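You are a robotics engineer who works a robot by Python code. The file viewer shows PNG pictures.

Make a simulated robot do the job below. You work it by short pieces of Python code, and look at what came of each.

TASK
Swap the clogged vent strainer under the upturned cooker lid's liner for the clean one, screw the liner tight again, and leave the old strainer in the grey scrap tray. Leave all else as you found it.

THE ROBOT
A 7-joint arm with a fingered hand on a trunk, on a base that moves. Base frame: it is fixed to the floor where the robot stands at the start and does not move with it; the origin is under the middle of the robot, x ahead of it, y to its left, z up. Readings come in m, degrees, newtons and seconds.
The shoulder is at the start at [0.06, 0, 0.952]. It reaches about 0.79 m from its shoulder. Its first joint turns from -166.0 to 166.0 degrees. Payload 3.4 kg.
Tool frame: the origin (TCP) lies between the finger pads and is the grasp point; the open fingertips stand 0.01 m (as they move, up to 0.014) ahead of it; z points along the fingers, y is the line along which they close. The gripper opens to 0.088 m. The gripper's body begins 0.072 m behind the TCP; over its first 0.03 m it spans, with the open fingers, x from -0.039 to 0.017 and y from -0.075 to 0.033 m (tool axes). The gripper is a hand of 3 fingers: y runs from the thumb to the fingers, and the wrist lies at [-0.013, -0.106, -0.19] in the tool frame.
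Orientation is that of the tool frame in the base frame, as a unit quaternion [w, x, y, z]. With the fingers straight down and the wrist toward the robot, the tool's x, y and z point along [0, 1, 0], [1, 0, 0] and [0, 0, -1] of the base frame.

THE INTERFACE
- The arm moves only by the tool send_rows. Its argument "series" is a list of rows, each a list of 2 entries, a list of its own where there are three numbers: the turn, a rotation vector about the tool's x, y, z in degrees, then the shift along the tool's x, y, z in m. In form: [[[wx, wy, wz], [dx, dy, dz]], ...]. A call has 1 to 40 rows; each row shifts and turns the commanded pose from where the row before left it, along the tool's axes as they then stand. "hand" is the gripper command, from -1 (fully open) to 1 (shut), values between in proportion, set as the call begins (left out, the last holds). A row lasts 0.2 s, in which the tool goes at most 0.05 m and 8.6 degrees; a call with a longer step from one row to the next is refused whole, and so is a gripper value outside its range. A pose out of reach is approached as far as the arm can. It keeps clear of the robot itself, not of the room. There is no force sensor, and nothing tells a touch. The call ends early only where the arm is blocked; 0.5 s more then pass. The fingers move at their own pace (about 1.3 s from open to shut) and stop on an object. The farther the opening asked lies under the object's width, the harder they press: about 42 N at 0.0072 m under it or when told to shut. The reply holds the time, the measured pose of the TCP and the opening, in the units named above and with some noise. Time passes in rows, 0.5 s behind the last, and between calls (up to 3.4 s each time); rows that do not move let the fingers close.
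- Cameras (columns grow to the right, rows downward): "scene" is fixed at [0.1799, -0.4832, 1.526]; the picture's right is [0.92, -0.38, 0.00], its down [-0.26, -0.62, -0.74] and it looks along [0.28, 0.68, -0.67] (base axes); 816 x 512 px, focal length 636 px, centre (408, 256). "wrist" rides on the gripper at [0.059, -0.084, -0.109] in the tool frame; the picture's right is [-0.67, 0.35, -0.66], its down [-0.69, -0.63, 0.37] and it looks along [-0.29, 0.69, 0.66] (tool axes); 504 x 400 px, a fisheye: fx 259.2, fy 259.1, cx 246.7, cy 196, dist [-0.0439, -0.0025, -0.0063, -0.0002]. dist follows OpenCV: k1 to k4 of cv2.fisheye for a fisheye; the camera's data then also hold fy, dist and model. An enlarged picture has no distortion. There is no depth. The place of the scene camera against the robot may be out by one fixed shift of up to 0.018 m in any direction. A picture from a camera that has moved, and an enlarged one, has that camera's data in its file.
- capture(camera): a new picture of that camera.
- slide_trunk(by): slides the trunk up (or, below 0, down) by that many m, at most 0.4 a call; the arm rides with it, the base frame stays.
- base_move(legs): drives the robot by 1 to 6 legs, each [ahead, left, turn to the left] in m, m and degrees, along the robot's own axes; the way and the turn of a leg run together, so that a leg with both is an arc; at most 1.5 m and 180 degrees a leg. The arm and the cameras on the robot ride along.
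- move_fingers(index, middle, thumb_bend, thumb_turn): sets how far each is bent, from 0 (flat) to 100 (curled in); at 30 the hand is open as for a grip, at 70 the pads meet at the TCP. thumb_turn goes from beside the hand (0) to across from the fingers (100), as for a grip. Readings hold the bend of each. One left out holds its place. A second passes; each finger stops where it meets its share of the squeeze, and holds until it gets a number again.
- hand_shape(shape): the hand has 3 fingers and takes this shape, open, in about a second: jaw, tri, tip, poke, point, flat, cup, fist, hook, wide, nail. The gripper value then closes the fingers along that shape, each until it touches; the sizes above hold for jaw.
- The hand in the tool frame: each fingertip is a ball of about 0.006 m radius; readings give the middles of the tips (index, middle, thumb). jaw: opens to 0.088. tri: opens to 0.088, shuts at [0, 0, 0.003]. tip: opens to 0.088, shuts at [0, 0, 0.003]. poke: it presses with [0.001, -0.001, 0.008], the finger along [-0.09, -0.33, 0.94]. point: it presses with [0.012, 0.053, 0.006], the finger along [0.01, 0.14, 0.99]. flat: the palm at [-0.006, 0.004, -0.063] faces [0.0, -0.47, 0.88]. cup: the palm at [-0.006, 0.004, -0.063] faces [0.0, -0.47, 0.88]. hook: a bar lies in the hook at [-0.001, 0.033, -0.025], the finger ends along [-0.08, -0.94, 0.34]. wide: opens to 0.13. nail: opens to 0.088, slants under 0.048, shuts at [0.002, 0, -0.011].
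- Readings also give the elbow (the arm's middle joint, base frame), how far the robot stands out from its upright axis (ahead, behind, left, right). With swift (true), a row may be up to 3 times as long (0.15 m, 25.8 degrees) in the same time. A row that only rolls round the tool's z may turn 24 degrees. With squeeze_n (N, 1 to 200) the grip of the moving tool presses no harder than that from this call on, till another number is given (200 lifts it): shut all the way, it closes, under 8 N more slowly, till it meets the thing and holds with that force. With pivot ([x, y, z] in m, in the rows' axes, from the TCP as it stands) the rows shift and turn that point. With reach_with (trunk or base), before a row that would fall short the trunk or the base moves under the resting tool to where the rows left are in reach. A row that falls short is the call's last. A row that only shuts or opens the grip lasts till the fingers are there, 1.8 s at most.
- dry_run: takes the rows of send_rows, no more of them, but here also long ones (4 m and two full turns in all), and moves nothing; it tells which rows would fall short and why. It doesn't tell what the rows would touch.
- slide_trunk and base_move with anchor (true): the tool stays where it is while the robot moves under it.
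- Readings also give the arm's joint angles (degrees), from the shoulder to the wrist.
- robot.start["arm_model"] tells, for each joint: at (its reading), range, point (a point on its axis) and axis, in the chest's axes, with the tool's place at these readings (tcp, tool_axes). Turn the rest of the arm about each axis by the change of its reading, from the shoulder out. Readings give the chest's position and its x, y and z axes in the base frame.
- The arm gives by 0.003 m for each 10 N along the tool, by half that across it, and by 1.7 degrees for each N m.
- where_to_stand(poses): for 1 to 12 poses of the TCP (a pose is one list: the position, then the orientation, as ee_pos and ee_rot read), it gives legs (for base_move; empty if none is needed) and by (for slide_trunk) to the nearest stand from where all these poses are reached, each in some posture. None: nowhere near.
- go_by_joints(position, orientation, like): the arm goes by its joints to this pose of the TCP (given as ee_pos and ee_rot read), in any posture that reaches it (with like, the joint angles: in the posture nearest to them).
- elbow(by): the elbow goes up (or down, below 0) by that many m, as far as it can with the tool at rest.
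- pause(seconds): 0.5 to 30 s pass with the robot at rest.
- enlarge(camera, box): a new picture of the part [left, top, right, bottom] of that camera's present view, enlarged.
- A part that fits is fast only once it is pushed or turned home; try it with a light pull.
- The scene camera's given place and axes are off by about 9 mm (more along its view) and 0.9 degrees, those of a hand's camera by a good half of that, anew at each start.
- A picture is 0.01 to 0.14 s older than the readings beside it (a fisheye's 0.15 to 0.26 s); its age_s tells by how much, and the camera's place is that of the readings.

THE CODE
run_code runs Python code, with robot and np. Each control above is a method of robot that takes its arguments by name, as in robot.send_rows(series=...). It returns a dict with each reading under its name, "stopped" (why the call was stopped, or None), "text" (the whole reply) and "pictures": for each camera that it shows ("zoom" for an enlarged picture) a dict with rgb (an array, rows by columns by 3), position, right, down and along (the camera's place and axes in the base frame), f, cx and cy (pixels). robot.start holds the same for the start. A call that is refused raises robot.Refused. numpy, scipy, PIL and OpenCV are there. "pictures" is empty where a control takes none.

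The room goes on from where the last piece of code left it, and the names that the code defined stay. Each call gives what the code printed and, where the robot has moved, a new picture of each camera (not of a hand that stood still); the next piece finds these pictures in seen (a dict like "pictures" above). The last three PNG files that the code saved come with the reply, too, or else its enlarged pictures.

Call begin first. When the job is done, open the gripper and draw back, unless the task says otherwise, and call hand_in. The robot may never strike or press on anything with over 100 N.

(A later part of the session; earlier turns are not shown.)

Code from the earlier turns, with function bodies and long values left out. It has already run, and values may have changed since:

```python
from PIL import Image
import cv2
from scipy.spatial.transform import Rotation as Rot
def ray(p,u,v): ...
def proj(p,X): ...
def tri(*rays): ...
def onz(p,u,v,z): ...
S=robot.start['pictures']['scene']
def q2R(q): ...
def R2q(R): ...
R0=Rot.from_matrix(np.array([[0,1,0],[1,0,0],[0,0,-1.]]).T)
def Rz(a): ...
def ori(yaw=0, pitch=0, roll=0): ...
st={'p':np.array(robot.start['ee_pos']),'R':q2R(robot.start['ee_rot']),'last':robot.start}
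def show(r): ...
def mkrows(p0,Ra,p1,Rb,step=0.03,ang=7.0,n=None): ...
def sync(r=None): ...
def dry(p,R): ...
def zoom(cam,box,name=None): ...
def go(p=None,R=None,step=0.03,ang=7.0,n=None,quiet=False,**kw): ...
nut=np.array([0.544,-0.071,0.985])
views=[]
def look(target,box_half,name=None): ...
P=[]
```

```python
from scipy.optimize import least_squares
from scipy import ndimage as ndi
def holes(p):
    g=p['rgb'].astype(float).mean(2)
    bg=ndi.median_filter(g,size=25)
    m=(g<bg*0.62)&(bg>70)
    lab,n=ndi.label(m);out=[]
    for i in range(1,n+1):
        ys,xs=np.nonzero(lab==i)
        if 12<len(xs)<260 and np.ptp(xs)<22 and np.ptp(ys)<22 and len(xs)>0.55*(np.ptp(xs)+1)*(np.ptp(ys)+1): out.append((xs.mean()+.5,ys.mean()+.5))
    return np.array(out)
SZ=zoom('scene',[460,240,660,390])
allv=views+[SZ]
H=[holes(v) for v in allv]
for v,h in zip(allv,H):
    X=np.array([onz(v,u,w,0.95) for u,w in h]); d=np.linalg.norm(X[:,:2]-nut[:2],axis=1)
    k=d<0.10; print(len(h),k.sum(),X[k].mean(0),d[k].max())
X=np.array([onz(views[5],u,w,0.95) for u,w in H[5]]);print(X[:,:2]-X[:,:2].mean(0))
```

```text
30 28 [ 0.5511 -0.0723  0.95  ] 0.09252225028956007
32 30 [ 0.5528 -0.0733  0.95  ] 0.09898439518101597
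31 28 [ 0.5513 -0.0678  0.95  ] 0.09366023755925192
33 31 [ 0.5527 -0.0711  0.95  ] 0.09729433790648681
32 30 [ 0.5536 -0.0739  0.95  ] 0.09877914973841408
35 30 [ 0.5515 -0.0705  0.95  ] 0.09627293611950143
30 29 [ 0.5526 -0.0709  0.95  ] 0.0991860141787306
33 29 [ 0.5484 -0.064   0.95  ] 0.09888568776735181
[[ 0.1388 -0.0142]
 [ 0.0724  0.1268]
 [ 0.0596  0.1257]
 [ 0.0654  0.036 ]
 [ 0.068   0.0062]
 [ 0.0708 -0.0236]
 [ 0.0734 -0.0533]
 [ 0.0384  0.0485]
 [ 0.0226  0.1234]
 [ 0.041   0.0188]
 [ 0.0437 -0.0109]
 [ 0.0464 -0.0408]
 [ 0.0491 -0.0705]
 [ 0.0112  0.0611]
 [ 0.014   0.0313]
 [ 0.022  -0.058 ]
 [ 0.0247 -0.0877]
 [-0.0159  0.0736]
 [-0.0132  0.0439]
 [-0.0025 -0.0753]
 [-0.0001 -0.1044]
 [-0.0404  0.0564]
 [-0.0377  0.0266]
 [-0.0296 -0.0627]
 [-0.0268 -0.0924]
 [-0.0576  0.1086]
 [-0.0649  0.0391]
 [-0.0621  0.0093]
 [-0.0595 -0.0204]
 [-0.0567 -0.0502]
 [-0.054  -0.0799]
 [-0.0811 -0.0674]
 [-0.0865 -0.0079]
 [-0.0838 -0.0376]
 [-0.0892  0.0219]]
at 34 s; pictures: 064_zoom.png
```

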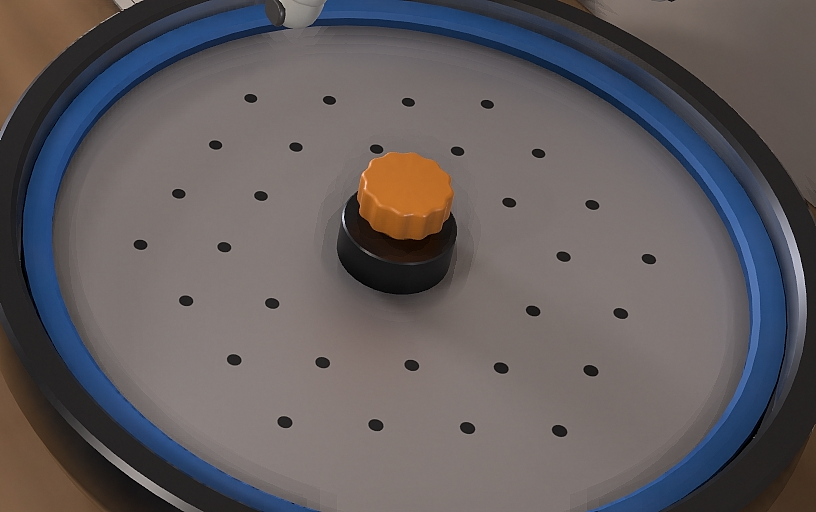

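```python
G=[]
for i in range(-3,4):
    for j in range(-3,4):
        dd=max(abs(i),abs(j),abs(i+j))
        if dd in(2,3): G.append((j*np.sqrt(3)/2,i+j/2))
G=np.array(G)
def grid(c,s,a,tx=0,ty=0):
    L=np.c_[G*s,np.zeros(len(G))]
    return Rot.from_rotvec([tx,ty,0]).apply(Rot.from_euler('z',a).apply(L))+c
# nominal wrist cam in tool frame
W0=robot.start['pictures']['wrist'];Rt0=q2R(robot.start['ee_rot'])
def camM(p): return np.array([p['right'],p['down'],p['along']]).T
Mc=np.mean([q2R(v['ee_rot']).inv().as_matrix()@camM(v) for v in views],0); Mc=Rot.from_matrix(Mc).as_matrix()
tc=np.mean([q2R(v['ee_rot']).inv().apply(v['position']-v['ee_pos']) for v in views],0)
print(Mc,tc)
def setcam(p,pos,M):
    q=dict(p);q['position']=pos;q['right'],q['down'],q['along']=M.T;return q
def wcam(p,pos,R,he):
    return setcam(p,pos+R.apply(tc+he[:3]),R.as_matrix()@Rot.from_rotvec(he[3:]).as_matrix()@Mc)
def scam(p,sc):
    return setcam(p,S['position']+sc[:3],Rot.from_rotvec(sc[3:]).as_matrix()@camM(S))
match=[]
for v,h in zip(allv,H):
    X=np.array([onz(v,u,w,0.95) for u,w in h]); d=np.linalg.norm(X[:,:2]-[0.552,-0.071],axis=1)
    g=grid([0.552,-0.071,0.95],0.03,np.radians(5.2))
    D=np.linalg.norm(X[:,None]-g[None],axis=2); j=D.argmin(1); k=D.min(1)<0.012
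    off=np.median(X[k]-g[j[k]],0)
    D=np.linalg.norm(X[:,None]-off-g[None],axis=2); j=D.argmin(1); k=D.min(1)<0.004
    match.append((h[k],j[k])); print(k.sum(),off)
def res(x,usecmd=False):
    g=grid(x[:3],x[3],x[4],x[5],x[6]); he=x[7:13]; sc=x[13:19]; out=[]
    for i,v in enumerate(views):
        e=x[19+6*i:25+6*i]
        pos,R=(v['cmd'][0]+np.array([0.002,-0.0012,-0.0013]),v['cmd'][1]) if usecmd else (v['ee_pos'],q2R(v['ee_rot']))
        c=wcam(v,pos+e[:3],Rot.from_rotvec(e[3:])*R,he)
        out.append(((proj(c,g[match[i][1]])-match[i][0])/0.5).ravel()); out.append(e[:3]/0.0008); out.append(e[3:]/0.003)
    out.append(((proj(scam(SZ,sc),g[match[-1][1]])-match[-1][0])/0.5).ravel())
    out+= [he[:3]/0.004,he[3:]/0.006,sc[:3]/0.012,sc[3:]/0.01]
    return np.concatenate(out)
x0=np.r_[0.552,-0.071,0.95,0.03,np.radians(5.2),0,0,np.zeros(12+6*len(views))]
for uc in (False,True):
    s=least_squares(res,x0,args=(uc,),loss='soft_l1',x_scale=0.001)
    x=s.x;print(uc,s.cost,x[:4],np.degrees(x[4:7]),'he',x[7:10],np.degrees(x[10:13]),'sc',x[13:16],np.degrees(x[16:19]))
    print(np.c_[x[19:].reshape(-1,6)[:,:3]*1000,np.degrees(x[19:].reshape(-1,6)[:,3:])].round(2))
    print('sd',np.sqrt(np.diag(np.linalg.inv(s.jac.T@s.jac)))[:19])
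    if not uc: xr=x.copy()
    else: xc=x.copy()
```

```text
[[-0.6699 -0.6856 -0.2849]
 [ 0.3491 -0.6296  0.694 ]
 [-0.6552  0.3655  0.6612]] [ 0.0593 -0.0845 -0.1096]
30 [ 0.0046 -0.0007  0.    ]
30 [ 0.0007 -0.0022  0.    ]
30 [0.0048 0.0037 0.    ]
30 [0.001  0.0004 0.    ]
30 [ 0.004  -0.0035  0.    ]
30 [-0.0004  0.0005  0.    ]
30 [ 0.0035 -0.0011  0.    ]
30 [-0.001   0.0088  0.    ]
False 16.894671999551235 [ 0.5519 -0.0688  0.953   0.0301] [5.2345 0.0609 0.045 ] he [ 0.0042 -0.0051 -0.0038] [-0.1655 -0.2263  0.1287] sc [ 0.0151 -0.0113  0.007 ] [0.0944 0.8553 0.6782]
[[ 0.21 -0.06 -0.48  0.   -0.03 -0.12]
 [-0.03 -0.05  0.28 -0.01  0.    0.08]
 [-0.05  0.05  0.43 -0.04 -0.06  0.02]
 [ 0.23 -0.08  0.21  0.05 -0.01  0.21]
 [-0.29  0.02 -0.23 -0.04  0.08 -0.03]
 [-0.04 -0.35  0.34 -0.04 -0.05 -0.09]
 [-0.07  0.61 -0.8   0.05  0.03 -0.11]]
sd [0.0007 0.0007 0.0024 0.0003 0.0046 0.0026 0.0026 0.001  0.002  0.0019
 0.0025 0.0026 0.0045 0.0046 0.0051 0.005  0.0028 0.0028 0.0046]
True 22.71814319061494 [ 0.5503 -0.0706  0.9597  0.0295] [ 5.5233 -0.0116 -0.0295] he [ 0.0022 -0.0037 -0.0041] [-0.2483 -0.3255  0.0411] sc [ 0.0226 -0.0049  0.0012] [0.0197 0.7825 0.9668]
[[ 0.35  0.35 -0.97 -0.02  0.14 -0.08]
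 [-0.07  0.18  0.4   0.    0.    0.19]
 [-1.91 -0.33 -0.26 -0.12  0.02 -0.11]
 [ 1.1   0.54  0.42  0.04 -0.26  0.06]
 [-0.21 -0.39  1.08  0.08 -0.01  0.2 ]
 [ 0.17  0.08 -0.19  0.04 -0.03 -0.03]
 [-0.18 -0.39 -0.36 -0.09 -0.03 -0.21]]
sd [0.0008 0.0009 0.0024 0.0003 0.0044 0.0027 0.0027 0.0012 0.0019 0.002
 0.0027 0.0027 0.0043 0.0044 0.0048 0.0047 0.0028 0.003  0.0045]
at 34 s; pictures: none, as the robot has not moved
```

```python
HE=xr[7:13].copy();SC=xr[13:19].copy()
def fixw(p,pos=None,rot=None):
    # corrected wrist camera from the given camera data
    R=Rot.from_matrix(camM(p)@Mc.T); pos=np.array(p['position'])-R.apply(tc)
    return wcam(p,pos,R,HE)
def fixs(p): return scam(p,SC)
def circ(c,r,z=None,n=90):
    a=np.linspace(0,2*np.pi,n);c=np.array(c,float)
    if z is not None: c=np.r_[c[:2],z]
    return c+np.c_[r*np.cos(a),r*np.sin(a),0*a]
def overlay(p,curves,name=None,scale=1,col=(0,255,0)):
    im=np.ascontiguousarray(p['rgb']).copy()
    if scale!=1: im=cv2.resize(im,None,fx=scale,fy=scale,interpolation=cv2.INTER_CUBIC)
    for c in curves:
        c=np.atleast_2d(c); uv=proj(p,c)*scale-0.5
        if len(c)==1: cv2.drawMarker(im,tuple(int(round(t)) for t in uv[0]),col,cv2.MARKER_CROSS,10,1)
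        else: cv2.polylines(im,[np.round(uv*16).astype(np.int32)],False,col,1,cv2.LINE_AA,4)
    if name: Image.fromarray(im).save(name)
    return im
cv=[fixw(v) for v in views]; cs=fixs(SZ)
print(tri(ray(cv[0],355,238),ray(cv[1],336,236),ray(cv[2],363,254),ray(cv[4],388,275),ray(cv[5],290,230),ray(cv[6],367,193),ray(cs,407,185)))
C=xr[:3].copy()
cur=[circ(C,0.0165,0.992),circ(C,0.0165,0.976),circ(C,0.021,0.953),circ(C,0.021,0.972),circ(C,0.125,0.953),circ(C,0.14,0.96),circ(C,0.157,0.968)]
overlay(cs,cur,'a.png');overlay(cv[2],cur,'b.png',2);overlay(cv[5],cur,'c.png',2);
```

```text
(array([ 0.5518, -0.0678,  0.9856]), [0.0011, 0.0014, 0.0011, 0.0021, 0.0004, 0.0003, 0.001])
at 34 s; pictures: a.png, b.png, c.png
```

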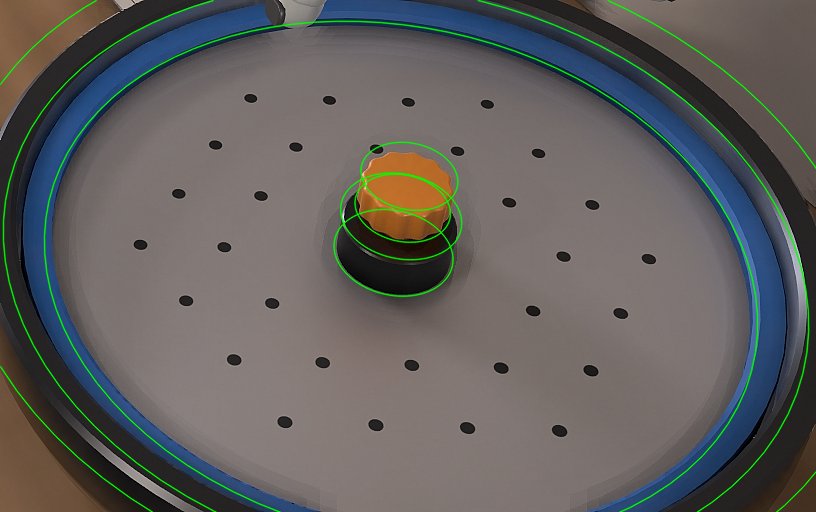

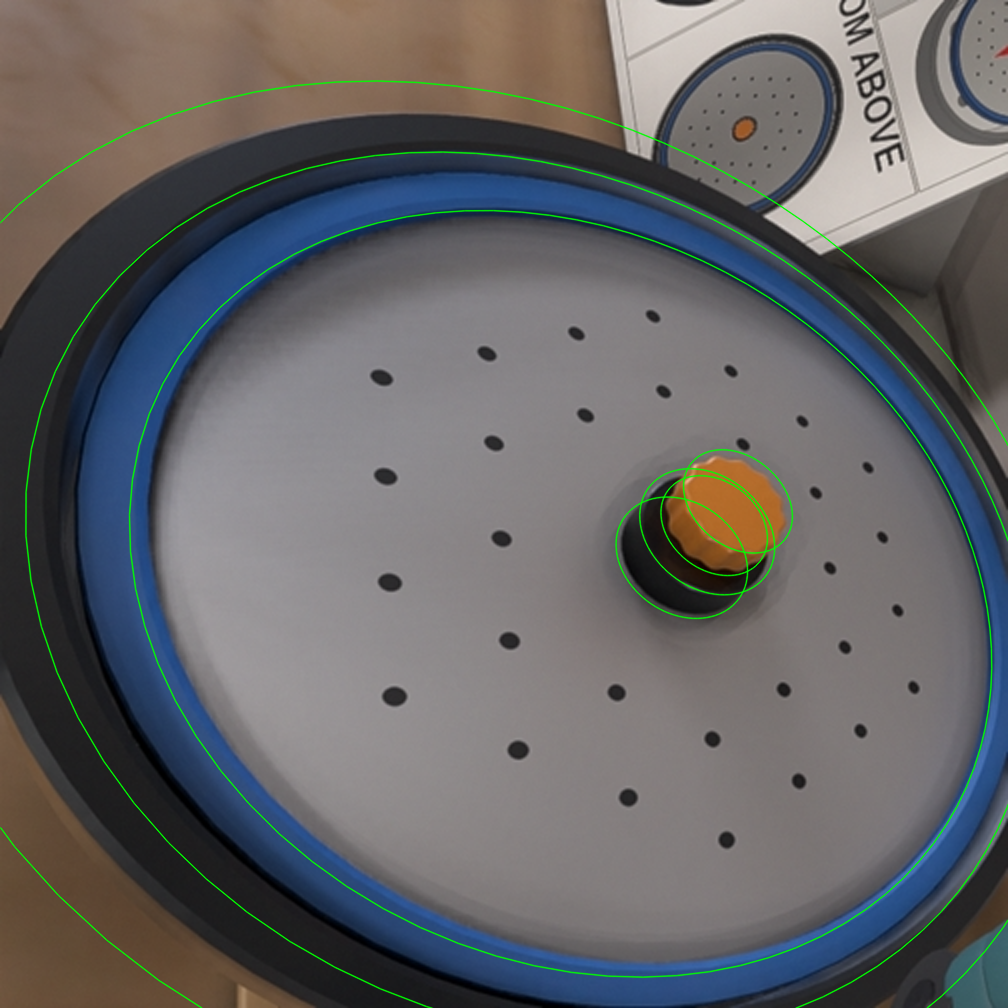

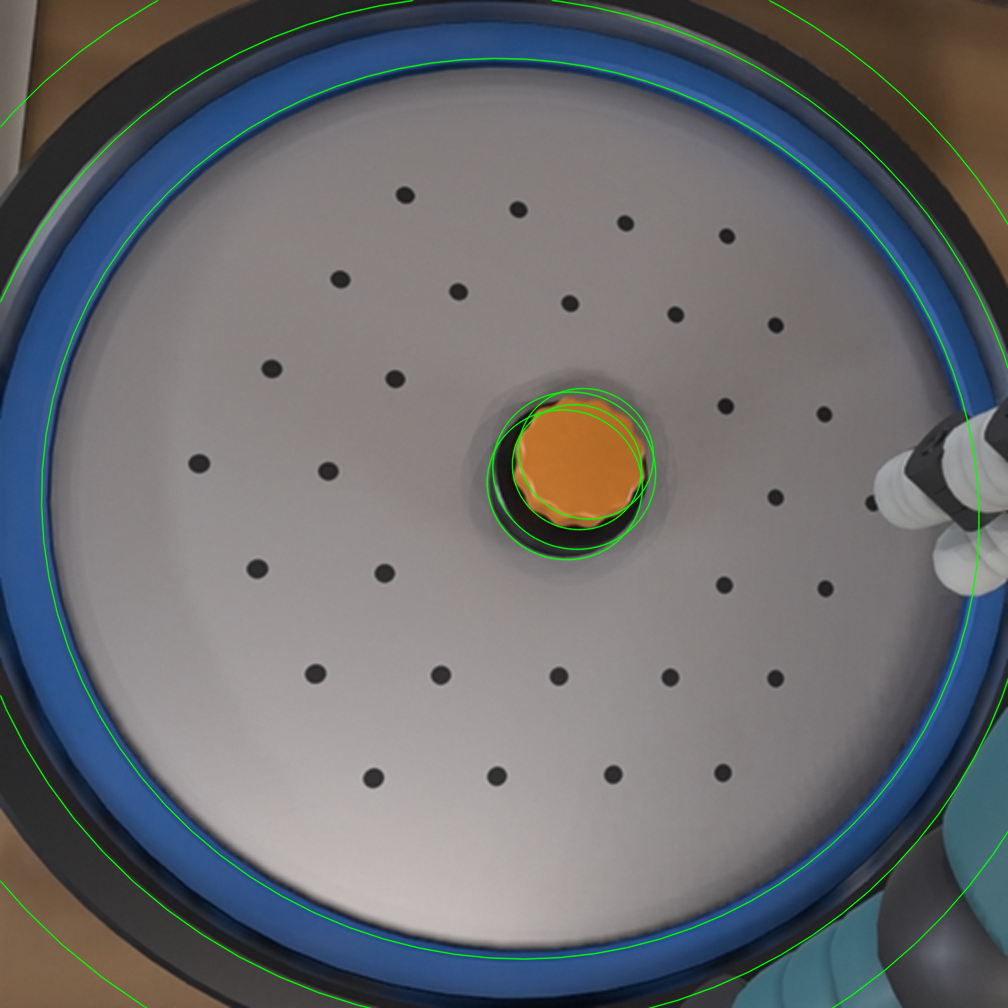

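```python
go([0.42,0.12,1.12],ori(40))
T1=fixw(look([0.43,0.40,0.86],120,'a.png'))
go([0.36,0.24,1.06],ori(30))
T2=fixw(look([0.43,0.43,0.86],100,'b.png'))
TS=fixs(zoom('scene',[260,120,420,240],'c.png'))
```

```text
t 36.0 pos [0.423  0.1204 1.1173] ypr [39.9  0.1 -0. ] w 0.0875 bend [30.0, 30.0, 30.0, 97.0] J [-24.5, -20.3, 2.6, 126.0, 13.5, 38.9, -20.6] stop None
   err [ 0.003   0.0004 -0.0027] [-0.1   0.05 -0.05]
t 38.2 pos [0.3579 0.2384 1.0569] ypr [29.9 -0.2  0.1] w 0.0875 bend [30.0, 30.0, 30.0, 97.0] J [-9.3, -12.2, 46.4, 126.5, -15.1, 29.4, 38.7] stop None
   err [-0.0021 -0.0016 -0.0031] [ 0.2  -0.11 -0.1 ]
at 39 s; pictures: scene, wrist, a.png, b.png, c.png
```

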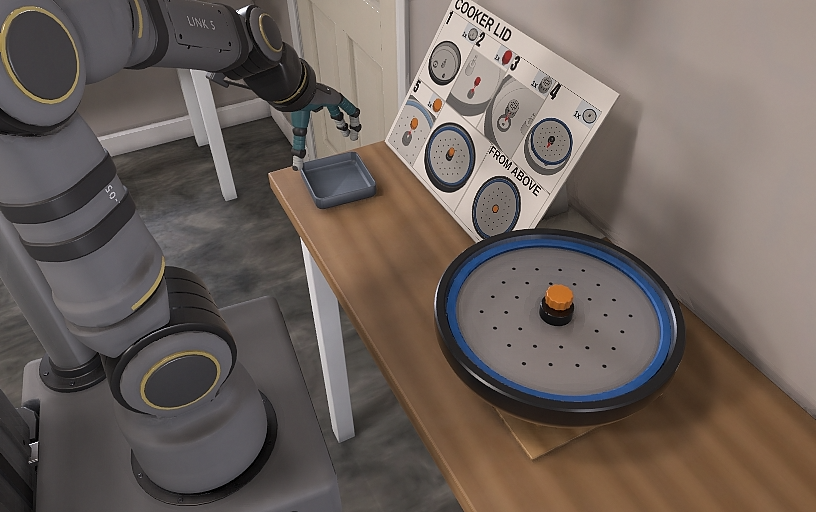

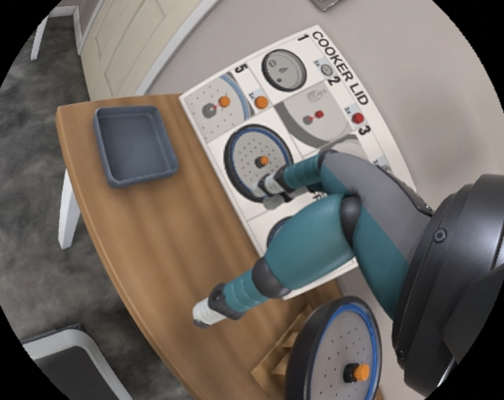

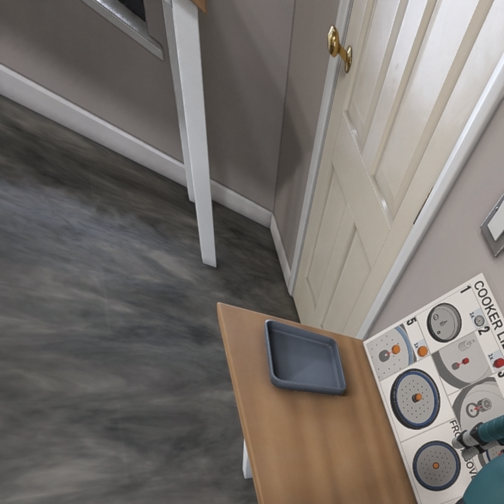

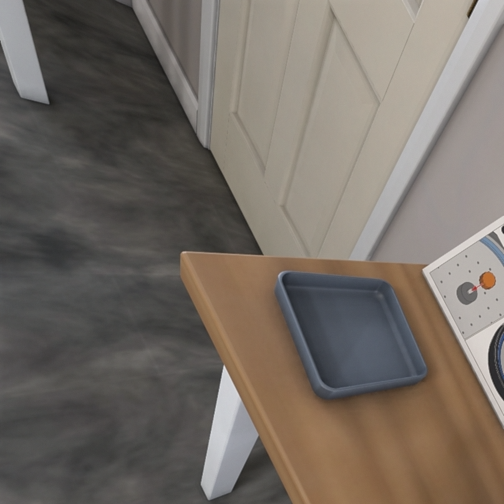

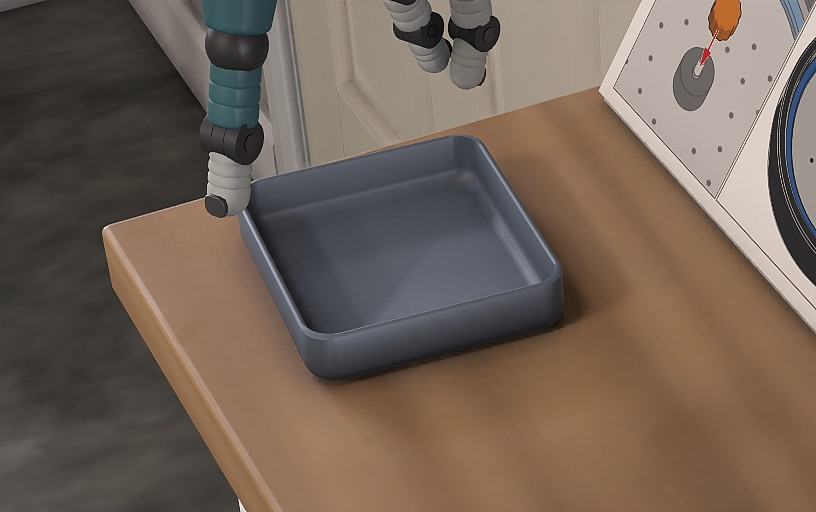

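```python
print('corner',tri(ray(T1,219,303),ray(T2,183,253),ray(TS,105,229)))
print('cardcorner',tri(ray(T1,363,342),ray(T2,422,270),ray(TS,599,91)))
print('tray near-left rim',tri(ray(T1,273,377),ray(T2,321,389),ray(TS,311,334)))
print('tray near-right rim',tri(ray(T1,346,388),ray(T2,426,373),ray(TS,558,277)))
print('tray far-right rim',tri(ray(T1,335,339),ray(T2,388,282),ray(TS,475,138)))
zoom('wrist',[235,280,375,400],'a.png');zoom('wrist',[240,25,380,165],'b.png');
```

```text
corner (array([0.3095, 0.5034, 0.8579]), [0.0016, 0.0015, 0.0008])
cardcorner (array([0.5403, 0.5126, 0.8641]), [0.0008, 0.0018, 0.0013])
tray near-left rim (array([0.3622, 0.3602, 0.8848]), [0.001, 0.0028, 0.0019])
tray near-right rim (array([0.4683, 0.3621, 0.8822]), [0.0022, 0.0019, 0.0008])
tray far-right rim (array([0.4697, 0.4769, 0.8798]), [0.0015, 0.0016, 0.0004])
at 39 s; pictures: a.png, b.png
```

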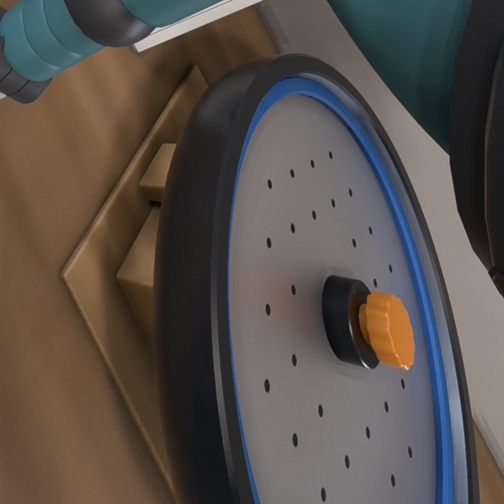

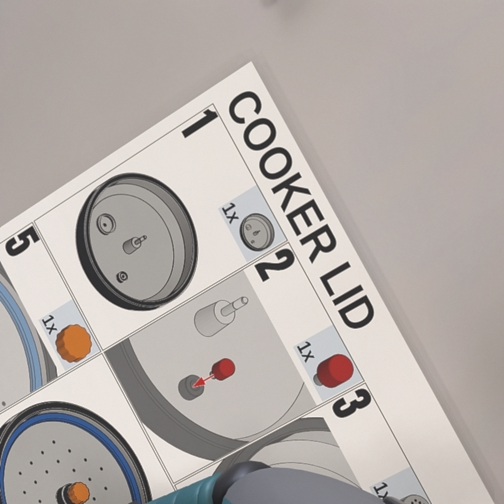

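```python
go([0.40,0.1,1.12],ori(10),quiet=True)
go([0.44,-0.36,1.12],ori(-20),quiet=True)
cs0=np.array([0.55,-0.42,0.875])
SV=[]
for i,(yaw,off) in enumerate([(-55,[0.05,0.05,0.10]),(-20,[0.03,0.08,0.08]),(15,[0.0,0.08,0.12])]):
    R=ori(yaw); p=cs0-R.apply(off); print(p)
    dry(p,R)
```

```text
[ 0.4804 -0.4077  0.975 ]
every row is in reach
fingertips at the last pose, as now bent (base frame): [[0.513, -0.446, 0.971], [0.502, -0.455, 0.97], [0.452, -0.367, 0.972]]
[ 0.4646 -0.4208  0.955 ]
every row is in reach
fingertips at the last pose, as now bent (base frame): [[0.512, -0.434, 0.951], [0.508, -0.447, 0.95], [0.418, -0.404, 0.952]]
[ 0.4727 -0.4407  0.995 ]
every row is in reach
fingertips at the last pose, as now bent (base frame): [[0.519, -0.424, 0.991], [0.523, -0.437, 0.99], [0.424, -0.454, 0.992]]
at 44 s; pictures: scene, wrist
```

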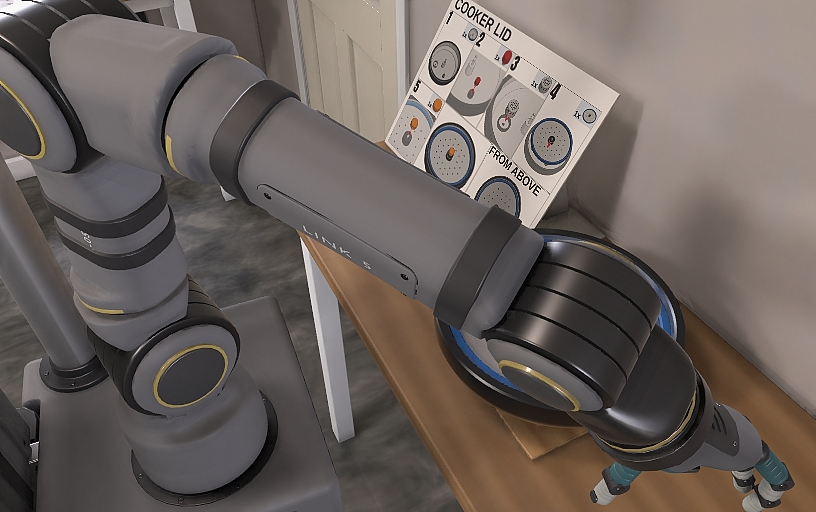

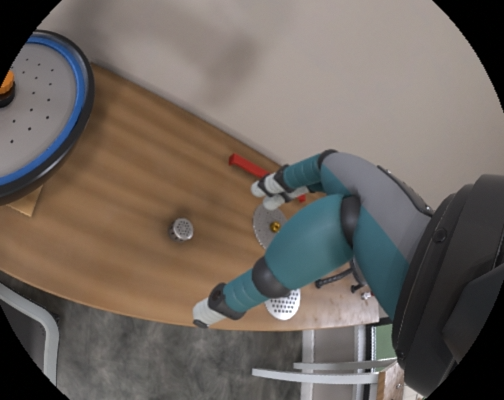

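```python
Zr=[[0,0,0],[0,0,0]]
def hand(v,n=1,**kw):
    r=robot.send_rows(series=[Zr]*n,hand=v,**kw); st['last']=r
    print('hand',v,'w',r['gripper_width'],'bend',r['bend'],'tips',r['fingertips'],'pos',r['ee_pos'],r['stopped']); return r
for v in (-0.4,-0.1,0.1,0.3,0.5,-0.3): hand(v)
```

```text
hand -0.4 w 0.0627 bend [42.0, 42.0, 42.0, 99.0] tips [[0.0042, 0.0358, 0.0038], [-0.0082, 0.0369, 0.0027], [0.0011, -0.0367, 0.0031]] pos [0.4405, -0.3614, 1.1184] None
hand -0.1 w 0.0472 bend [48.0, 48.0, 48.0, 100.0] tips [[0.0048, 0.0295, 0.0027], [-0.0088, 0.0297, 0.0027], [-0.0004, -0.0309, 0.0034]] pos [0.4405, -0.3614, 1.1184] None
hand 0.1 w 0.04 bend [52.0, 52.0, 51.0, 100.0] tips [[0.0042, 0.0264, 0.0029], [-0.0093, 0.026, 0.0027], [-0.0002, -0.0263, 0.0018]] pos [0.4405, -0.3614, 1.1184] None
hand 0.3 w 0.0272 bend [58.0, 56.0, 59.0, 100.0] tips [[0.0046, 0.0199, 0.0033], [-0.0087, 0.0215, 0.0028], [-0.0002, -0.0187, 0.0021]] pos [0.4405, -0.3614, 1.1184] None
hand 0.5 w 0.0177 bend [62.0, 61.0, 63.0, 100.0] tips [[0.0055, 0.0148, 0.003], [-0.0092, 0.016, 0.0024], [-0.0002, -0.0132, 0.0024]] pos [0.4405, -0.3614, 1.1184] None
hand -0.3 w 0.0573 bend [44.0, 44.0, 45.0, 99.0] tips [[0.0052, 0.0337, 0.004], [-0.0082, 0.0337, 0.003], [0.0001, -0.0348, 0.003]] pos [0.4405, -0.3614, 1.1184] None
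at 51 s; pictures: scene, wrist
```

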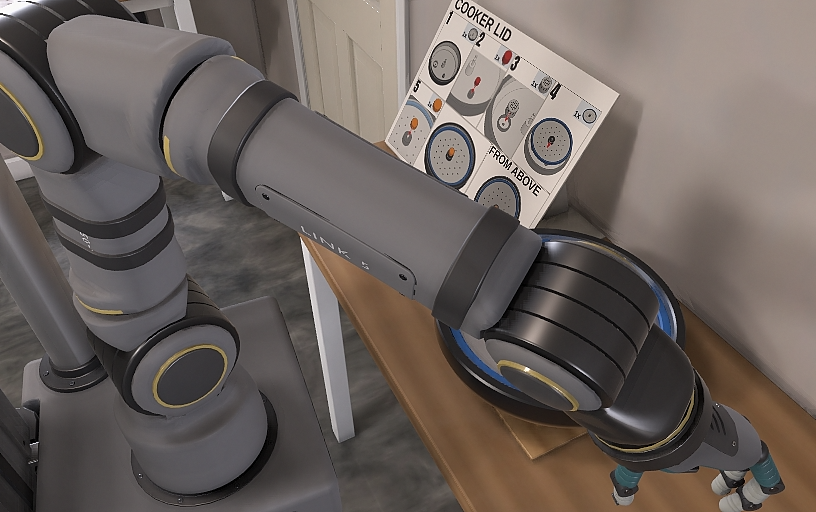

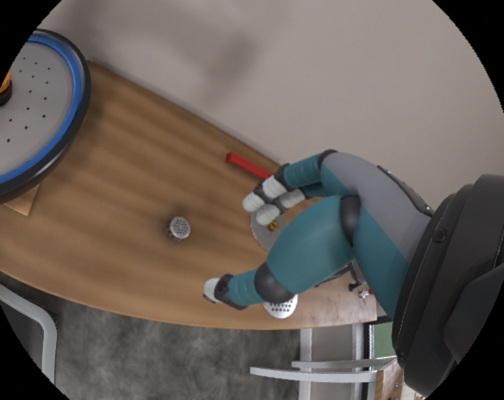

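```python
def tips(r):
    R=q2R(r['ee_rot']); return R.apply(np.array(r['fingertips']))+r['ee_pos']
def ballcurve(p,c,r=0.006):
    d=c-p['position'];d/=np.linalg.norm(d);a=np.cross(d,[0,0,1.]);a/=np.linalg.norm(a);b=np.cross(d,a);t=np.linspace(0,2*np.pi,40)
    return c+r*(np.cos(t)[:,None]*a+np.sin(t)[:,None]*b)
for i,(yaw,off) in enumerate([(-55,[0.05,0.05,0.10]),(15,[0.02,0.08,0.12]),(-20,[0.03,0.06,0.08])]):
    R=ori(yaw); p=cs0-R.apply(off)
    go(p,R); SV.append(fixw(look(cs0,35)))
Image.fromarray(np.hstack([v['rgb'] for v in SV])).save('a.png')
r=robot.pause(seconds=0.5); z=fixw(zoom('wrist',[170,170,310,320]))
overlay(z,[ballcurve(z,t) for t in tips(r)],'b.png',2);
```

```text
t 52.9 pos [ 0.4805 -0.4094  0.9715] ypr [-55.1   0.3  -0.5] w 0.0574 bend [44.0, 44.0, 44.0, 99.0] J [-6.7, 33.2, -58.4, 109.8, 54.3, 21.5, -29.2] stop None
   err [ 0.0001 -0.0017 -0.0035] [-0.06  0.58 -0.09]
t 56.8 pos [ 0.4783 -0.4622  0.9937] ypr [15.  -0.1  0.2] w 0.0574 bend [44.0, 44.0, 44.0, 99.0] J [41.1, 44.7, -29.4, 71.9, 61.2, 71.2, -100.1] stop None
   err [ 0.0004 -0.0022 -0.0013] [ 0.25 -0.05 -0.05]
t 58.9 pos [ 0.4827 -0.4278  0.9525] ypr [-20.5  -0.1  -0.2] w 0.0574 bend [44.0, 44.0, 44.0, 99.0] J [24.8, 32.7, -33.9, 101.5, 71.5, 36.2, -84.6] stop None
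   err [-0.0007 -0.0001 -0.0025] [-0.25 -0.04 -0.46]
at 60 s; pictures: scene, wrist, a.png, b.png
```

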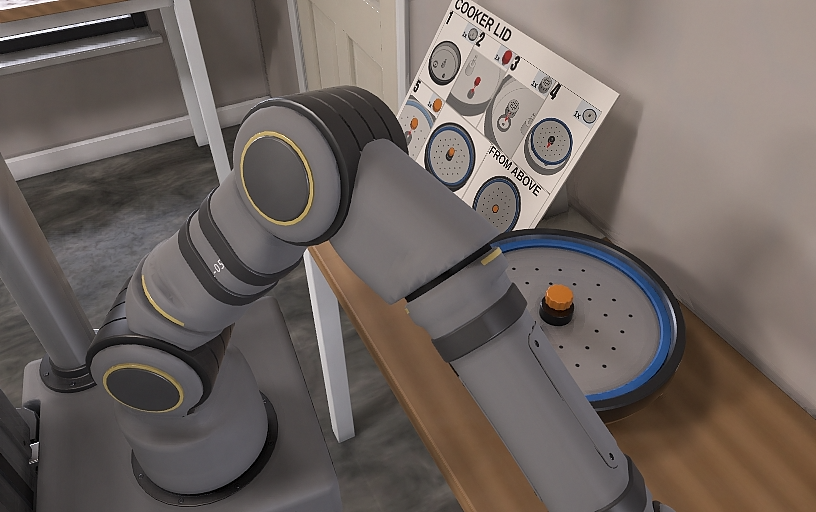

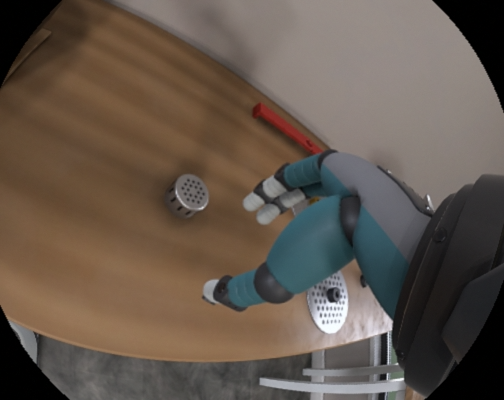

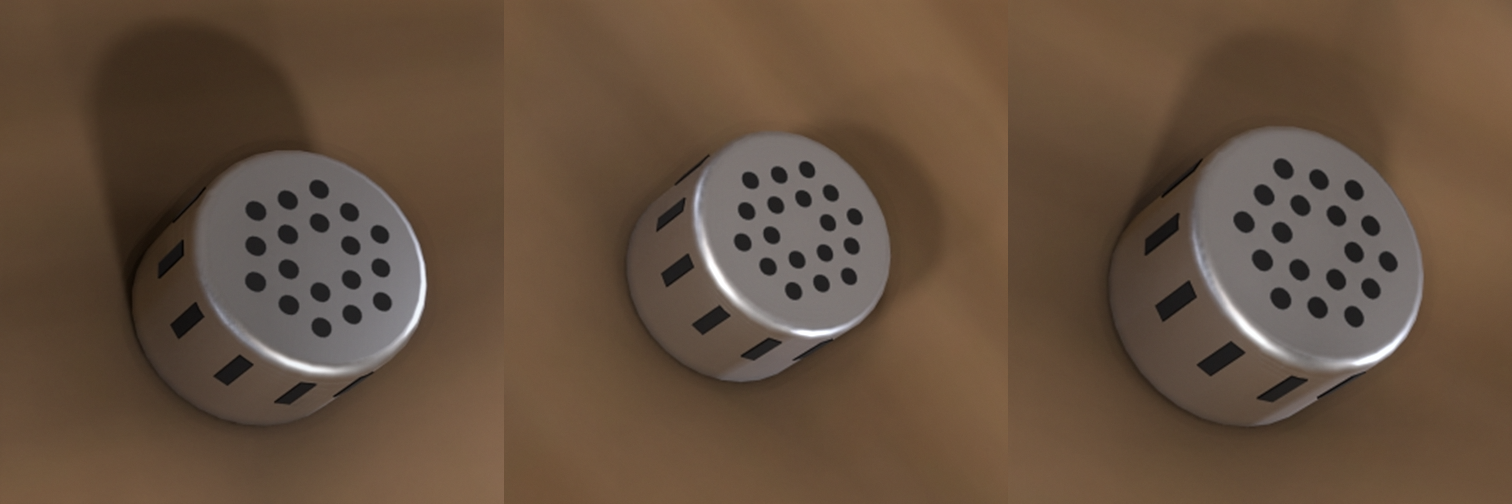

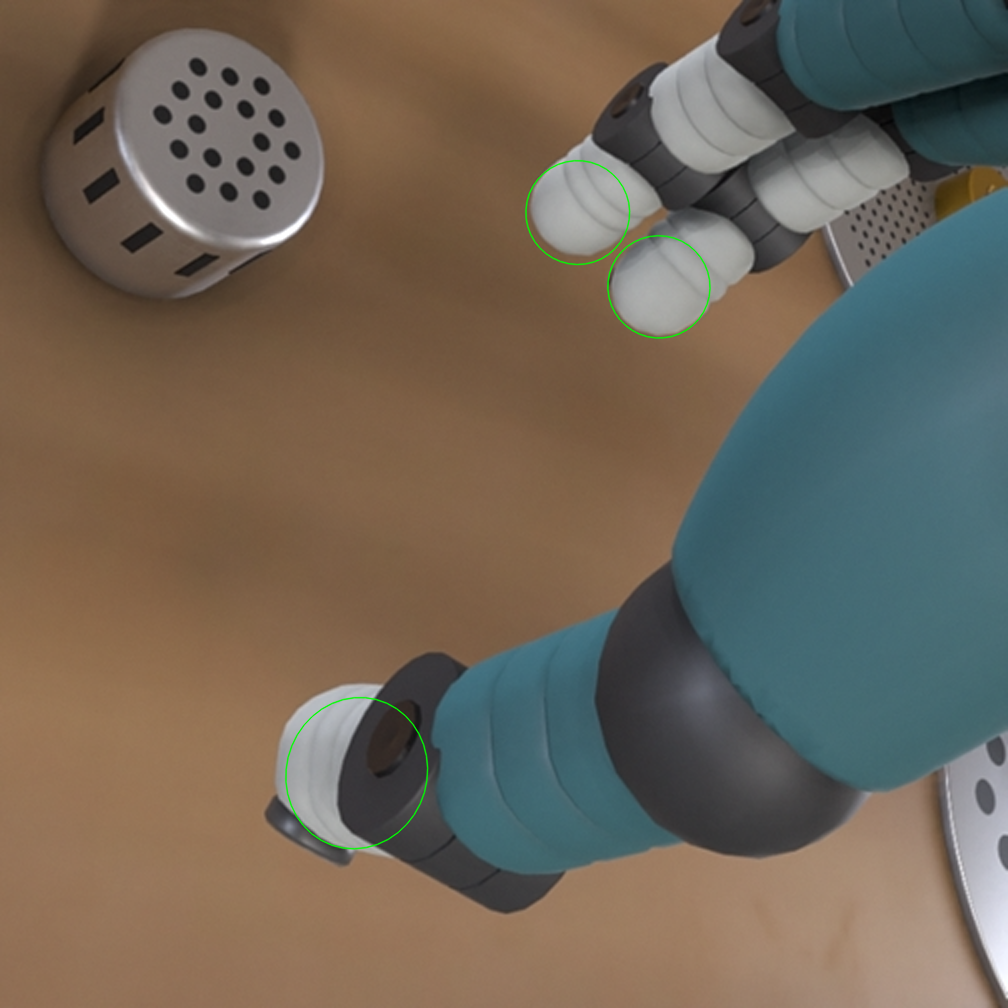

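```python
X,e=tri(ray(SV[0],319.7,257.5),ray(SV[1],296,229.5),ray(SV[2],309.5,242.5));print(X,e)
CS=X.copy()
ims=[overlay(v,[circ(X,0.016),circ(X,0.016,0.859),X]) for v in SV]
Image.fromarray(np.hstack(ims)).save('a.png')
w=SV[2]['full'];w=fixw(w)
for n,(u,v) in dict(red0=(254,113),red1=(262,107),back=(160,28),back2=(290,108),front=(40,335),front2=(160,360),disc=(310,300)).items(): print(n,onz(w,u,v,0.859))
```

```text
[ 0.5467 -0.4186  0.8856] [0.0007, 0.0005, 0.0006]
red0 [ 0.7565 -0.4964  0.859 ]
red1 [ 0.789  -0.5122  0.859 ]
back [ 0.8112 -0.2872  0.859 ]
back2 [ 0.8626 -0.5884  0.859 ]
front [ 0.3864 -0.3268  0.859 ]
front2 [ 0.3968 -0.4291  0.859 ]
disc [ 0.4911 -0.6298  0.859 ]
at 60 s; pictures: a.png
```

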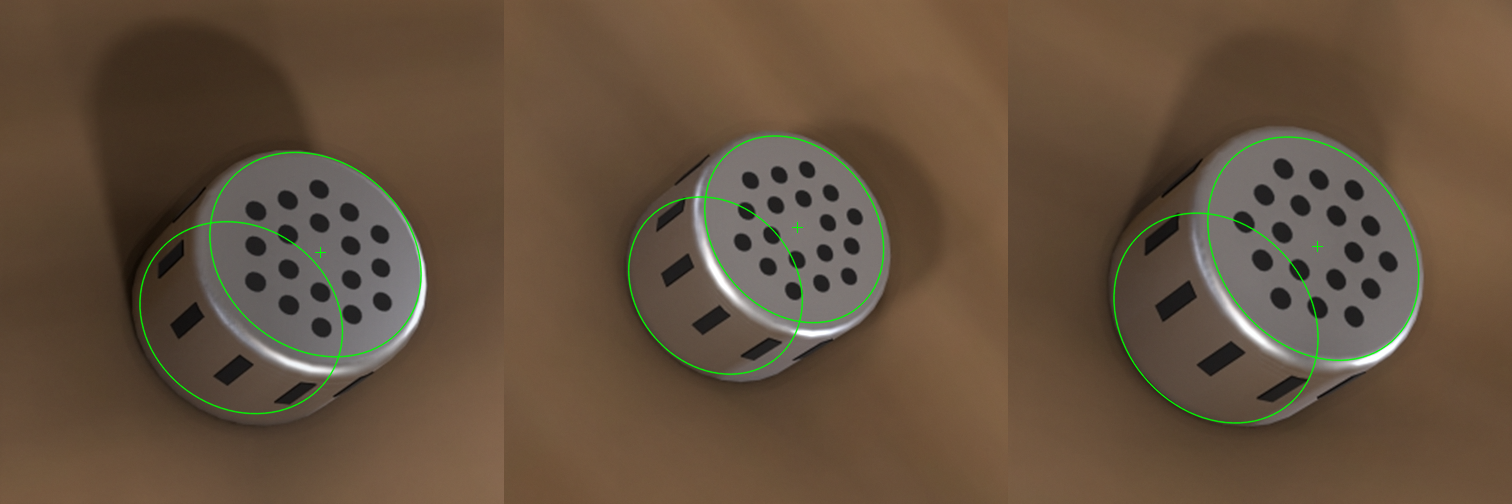

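```python
def trim(tol=0.0005,tries=2,zonly=False,rot=True):
    for i in range(tries):
        r=st['last']; e=st['p']-np.array(r['ee_pos'])
        er=(q2R(r['ee_rot']).inv()*st['R']).as_rotvec(degrees=True)
        if not rot or np.linalg.norm(er)<0.3: er=er*0
        if np.linalg.norm(e)<tol and not er.any(): break
        r=robot.send_rows(series=[[(er*0.8).tolist(),st['R'].inv().apply(e*0.9).tolist()],Zr]); st['last']=r
    r=st['last']; show(r); print('   trimmed err',np.array(r['ee_pos'])-st['p'],np.degrees((q2R(r['ee_rot'])*st['R'].inv()).as_rotvec()).round(2))
    return r
GO=np.array([-0.0015,0,0])   # grasp centre in the tool
def tcp_for(c,R,z): 
    p=np.array(c,float)[:2]-R.apply(GO)[:2]; return np.r_[p,z]
R=ori(-25)
go(tcp_for(CS,R,0.915),R,quiet=True); trim()
go(tcp_for(CS,R,0.879),R,step=0.012,quiet=True); r=trim()
z=fixw(zoom('wrist',[170,170,310,320]))
overlay(z,[ballcurve(z,t) for t in tips(r)]+[circ(CS,0.0175),CS],'b.png',2);
```

```text
t 62.3 pos [ 0.5481 -0.4183  0.914 ] ypr [-25.2   0.2  -0. ] w 0.0574 bend [44.0, 44.0, 44.0, 99.0] J [20.6, 43.3, -31.0, 92.0, 73.0, 29.2, -72.9] stop None
   trimmed err [ 0.0007 -0.0011 -0.001 ] [ 0.04  0.16 -0.16]
t 64.8 pos [ 0.5472 -0.4183  0.8785] ypr [-25.2   0.2  -0. ] w 0.0574 bend [44.0, 44.0, 44.0, 99.0] J [24.3, 46.6, -25.9, 92.3, 79.4, 25.8, -80.9] stop None
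   trimmed err [-0.0002 -0.0011 -0.0005] [ 0.04  0.16 -0.16]
at 65 s; pictures: scene, wrist, b.png
```

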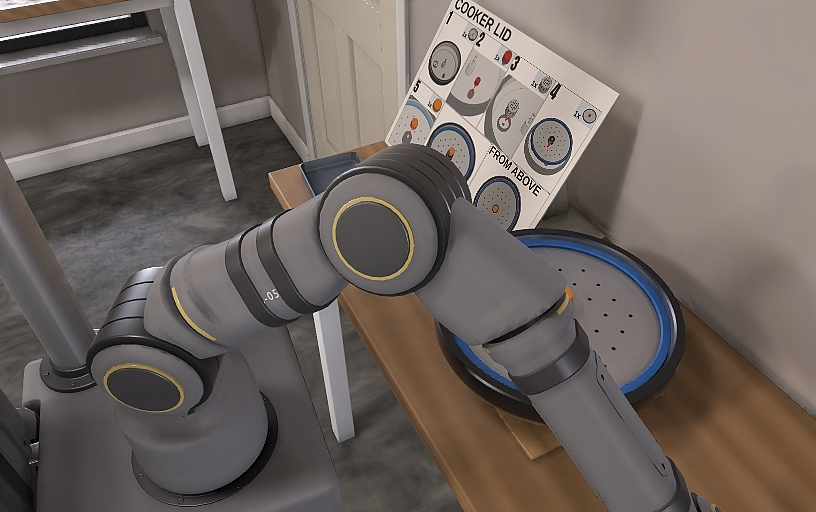

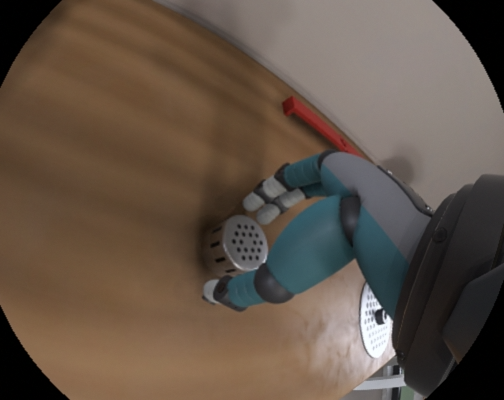

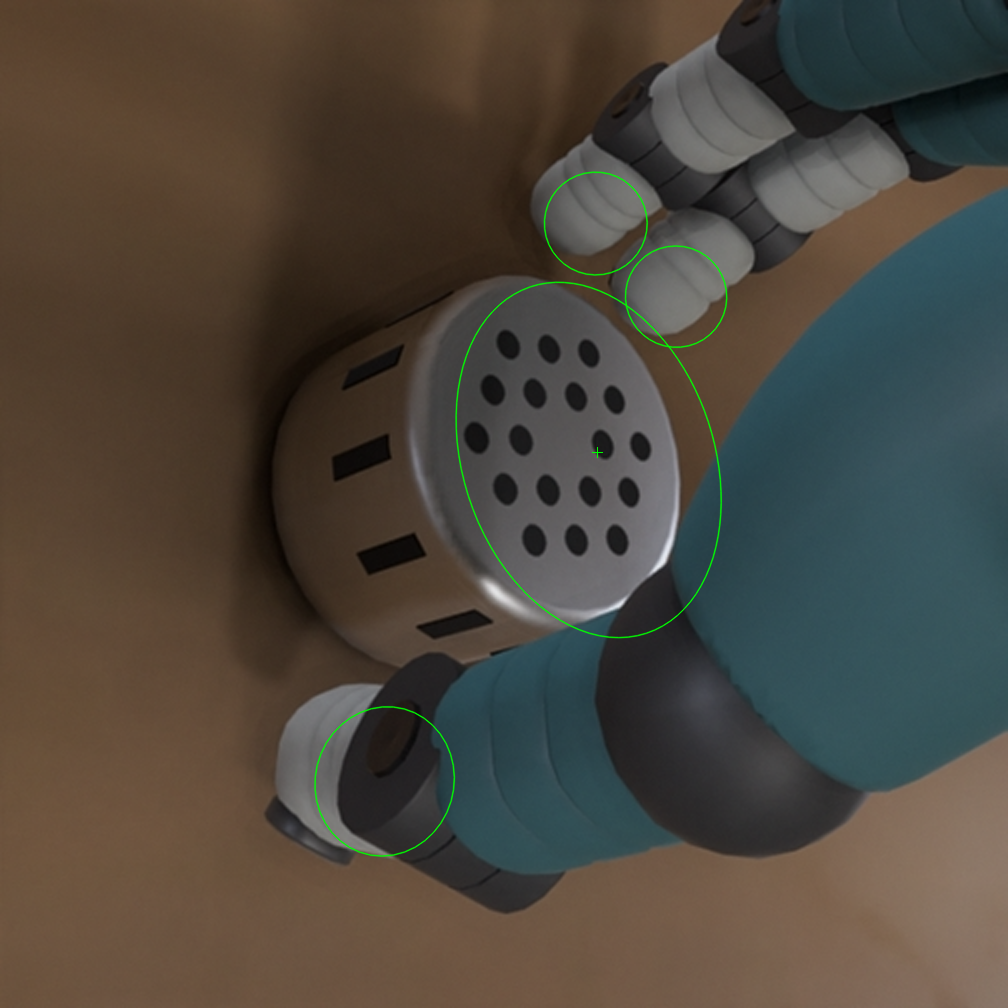

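```python
def camtool(p):
    R=Rot.from_matrix(camM(p)@Mc.T); return np.array(p['position'])-R.apply(tc),R
for i in range(2):
    r=robot.pause(seconds=0.6); st['last']=r; show(r)
    zz=zoom('wrist',[170,170,310,320]); pp,RR=camtool(zz); print('cam-implied',pp,(RR*R0.inv()).as_euler('ZYX',degrees=True))
z=fixw(zz)
overlay(z,[ballcurve(z,t) for t in tips(r)]+[circ(CS,0.0175),CS],'b.png',2);
print(tri(ray(SV[0],319.7,257.5),ray(SV[1],296,229.5),ray(SV[2],309.5,242.5),ray(z,281,221.5)))
```

```text
t 65.4 pos [ 0.5472 -0.4184  0.8785] ypr [-25.2   0.2  -0. ] w 0.0574 bend [44.0, 44.0, 44.0, 99.0] J [24.3, 46.6, -25.9, 92.3, 79.4, 25.7, -80.9] stop None
cam-implied [ 0.5487 -0.4162  0.8795] [-25.2165   0.1065   0.0529]
t 66.0 pos [ 0.5472 -0.4184  0.8785] ypr [-25.2   0.2  -0. ] w 0.0574 bend [44.0, 44.0, 44.0, 99.0] J [24.3, 46.6, -25.9, 92.3, 79.4, 25.7, -80.9] stop None
cam-implied [ 0.5487 -0.4162  0.8796] [-25.2161   0.0983   0.0561]
(array([ 0.5483, -0.4189,  0.8828]), [0.0016, 0.0007, 0.0009, 0.0018])
at 66 s; pictures: scene, wrist, b.png
```

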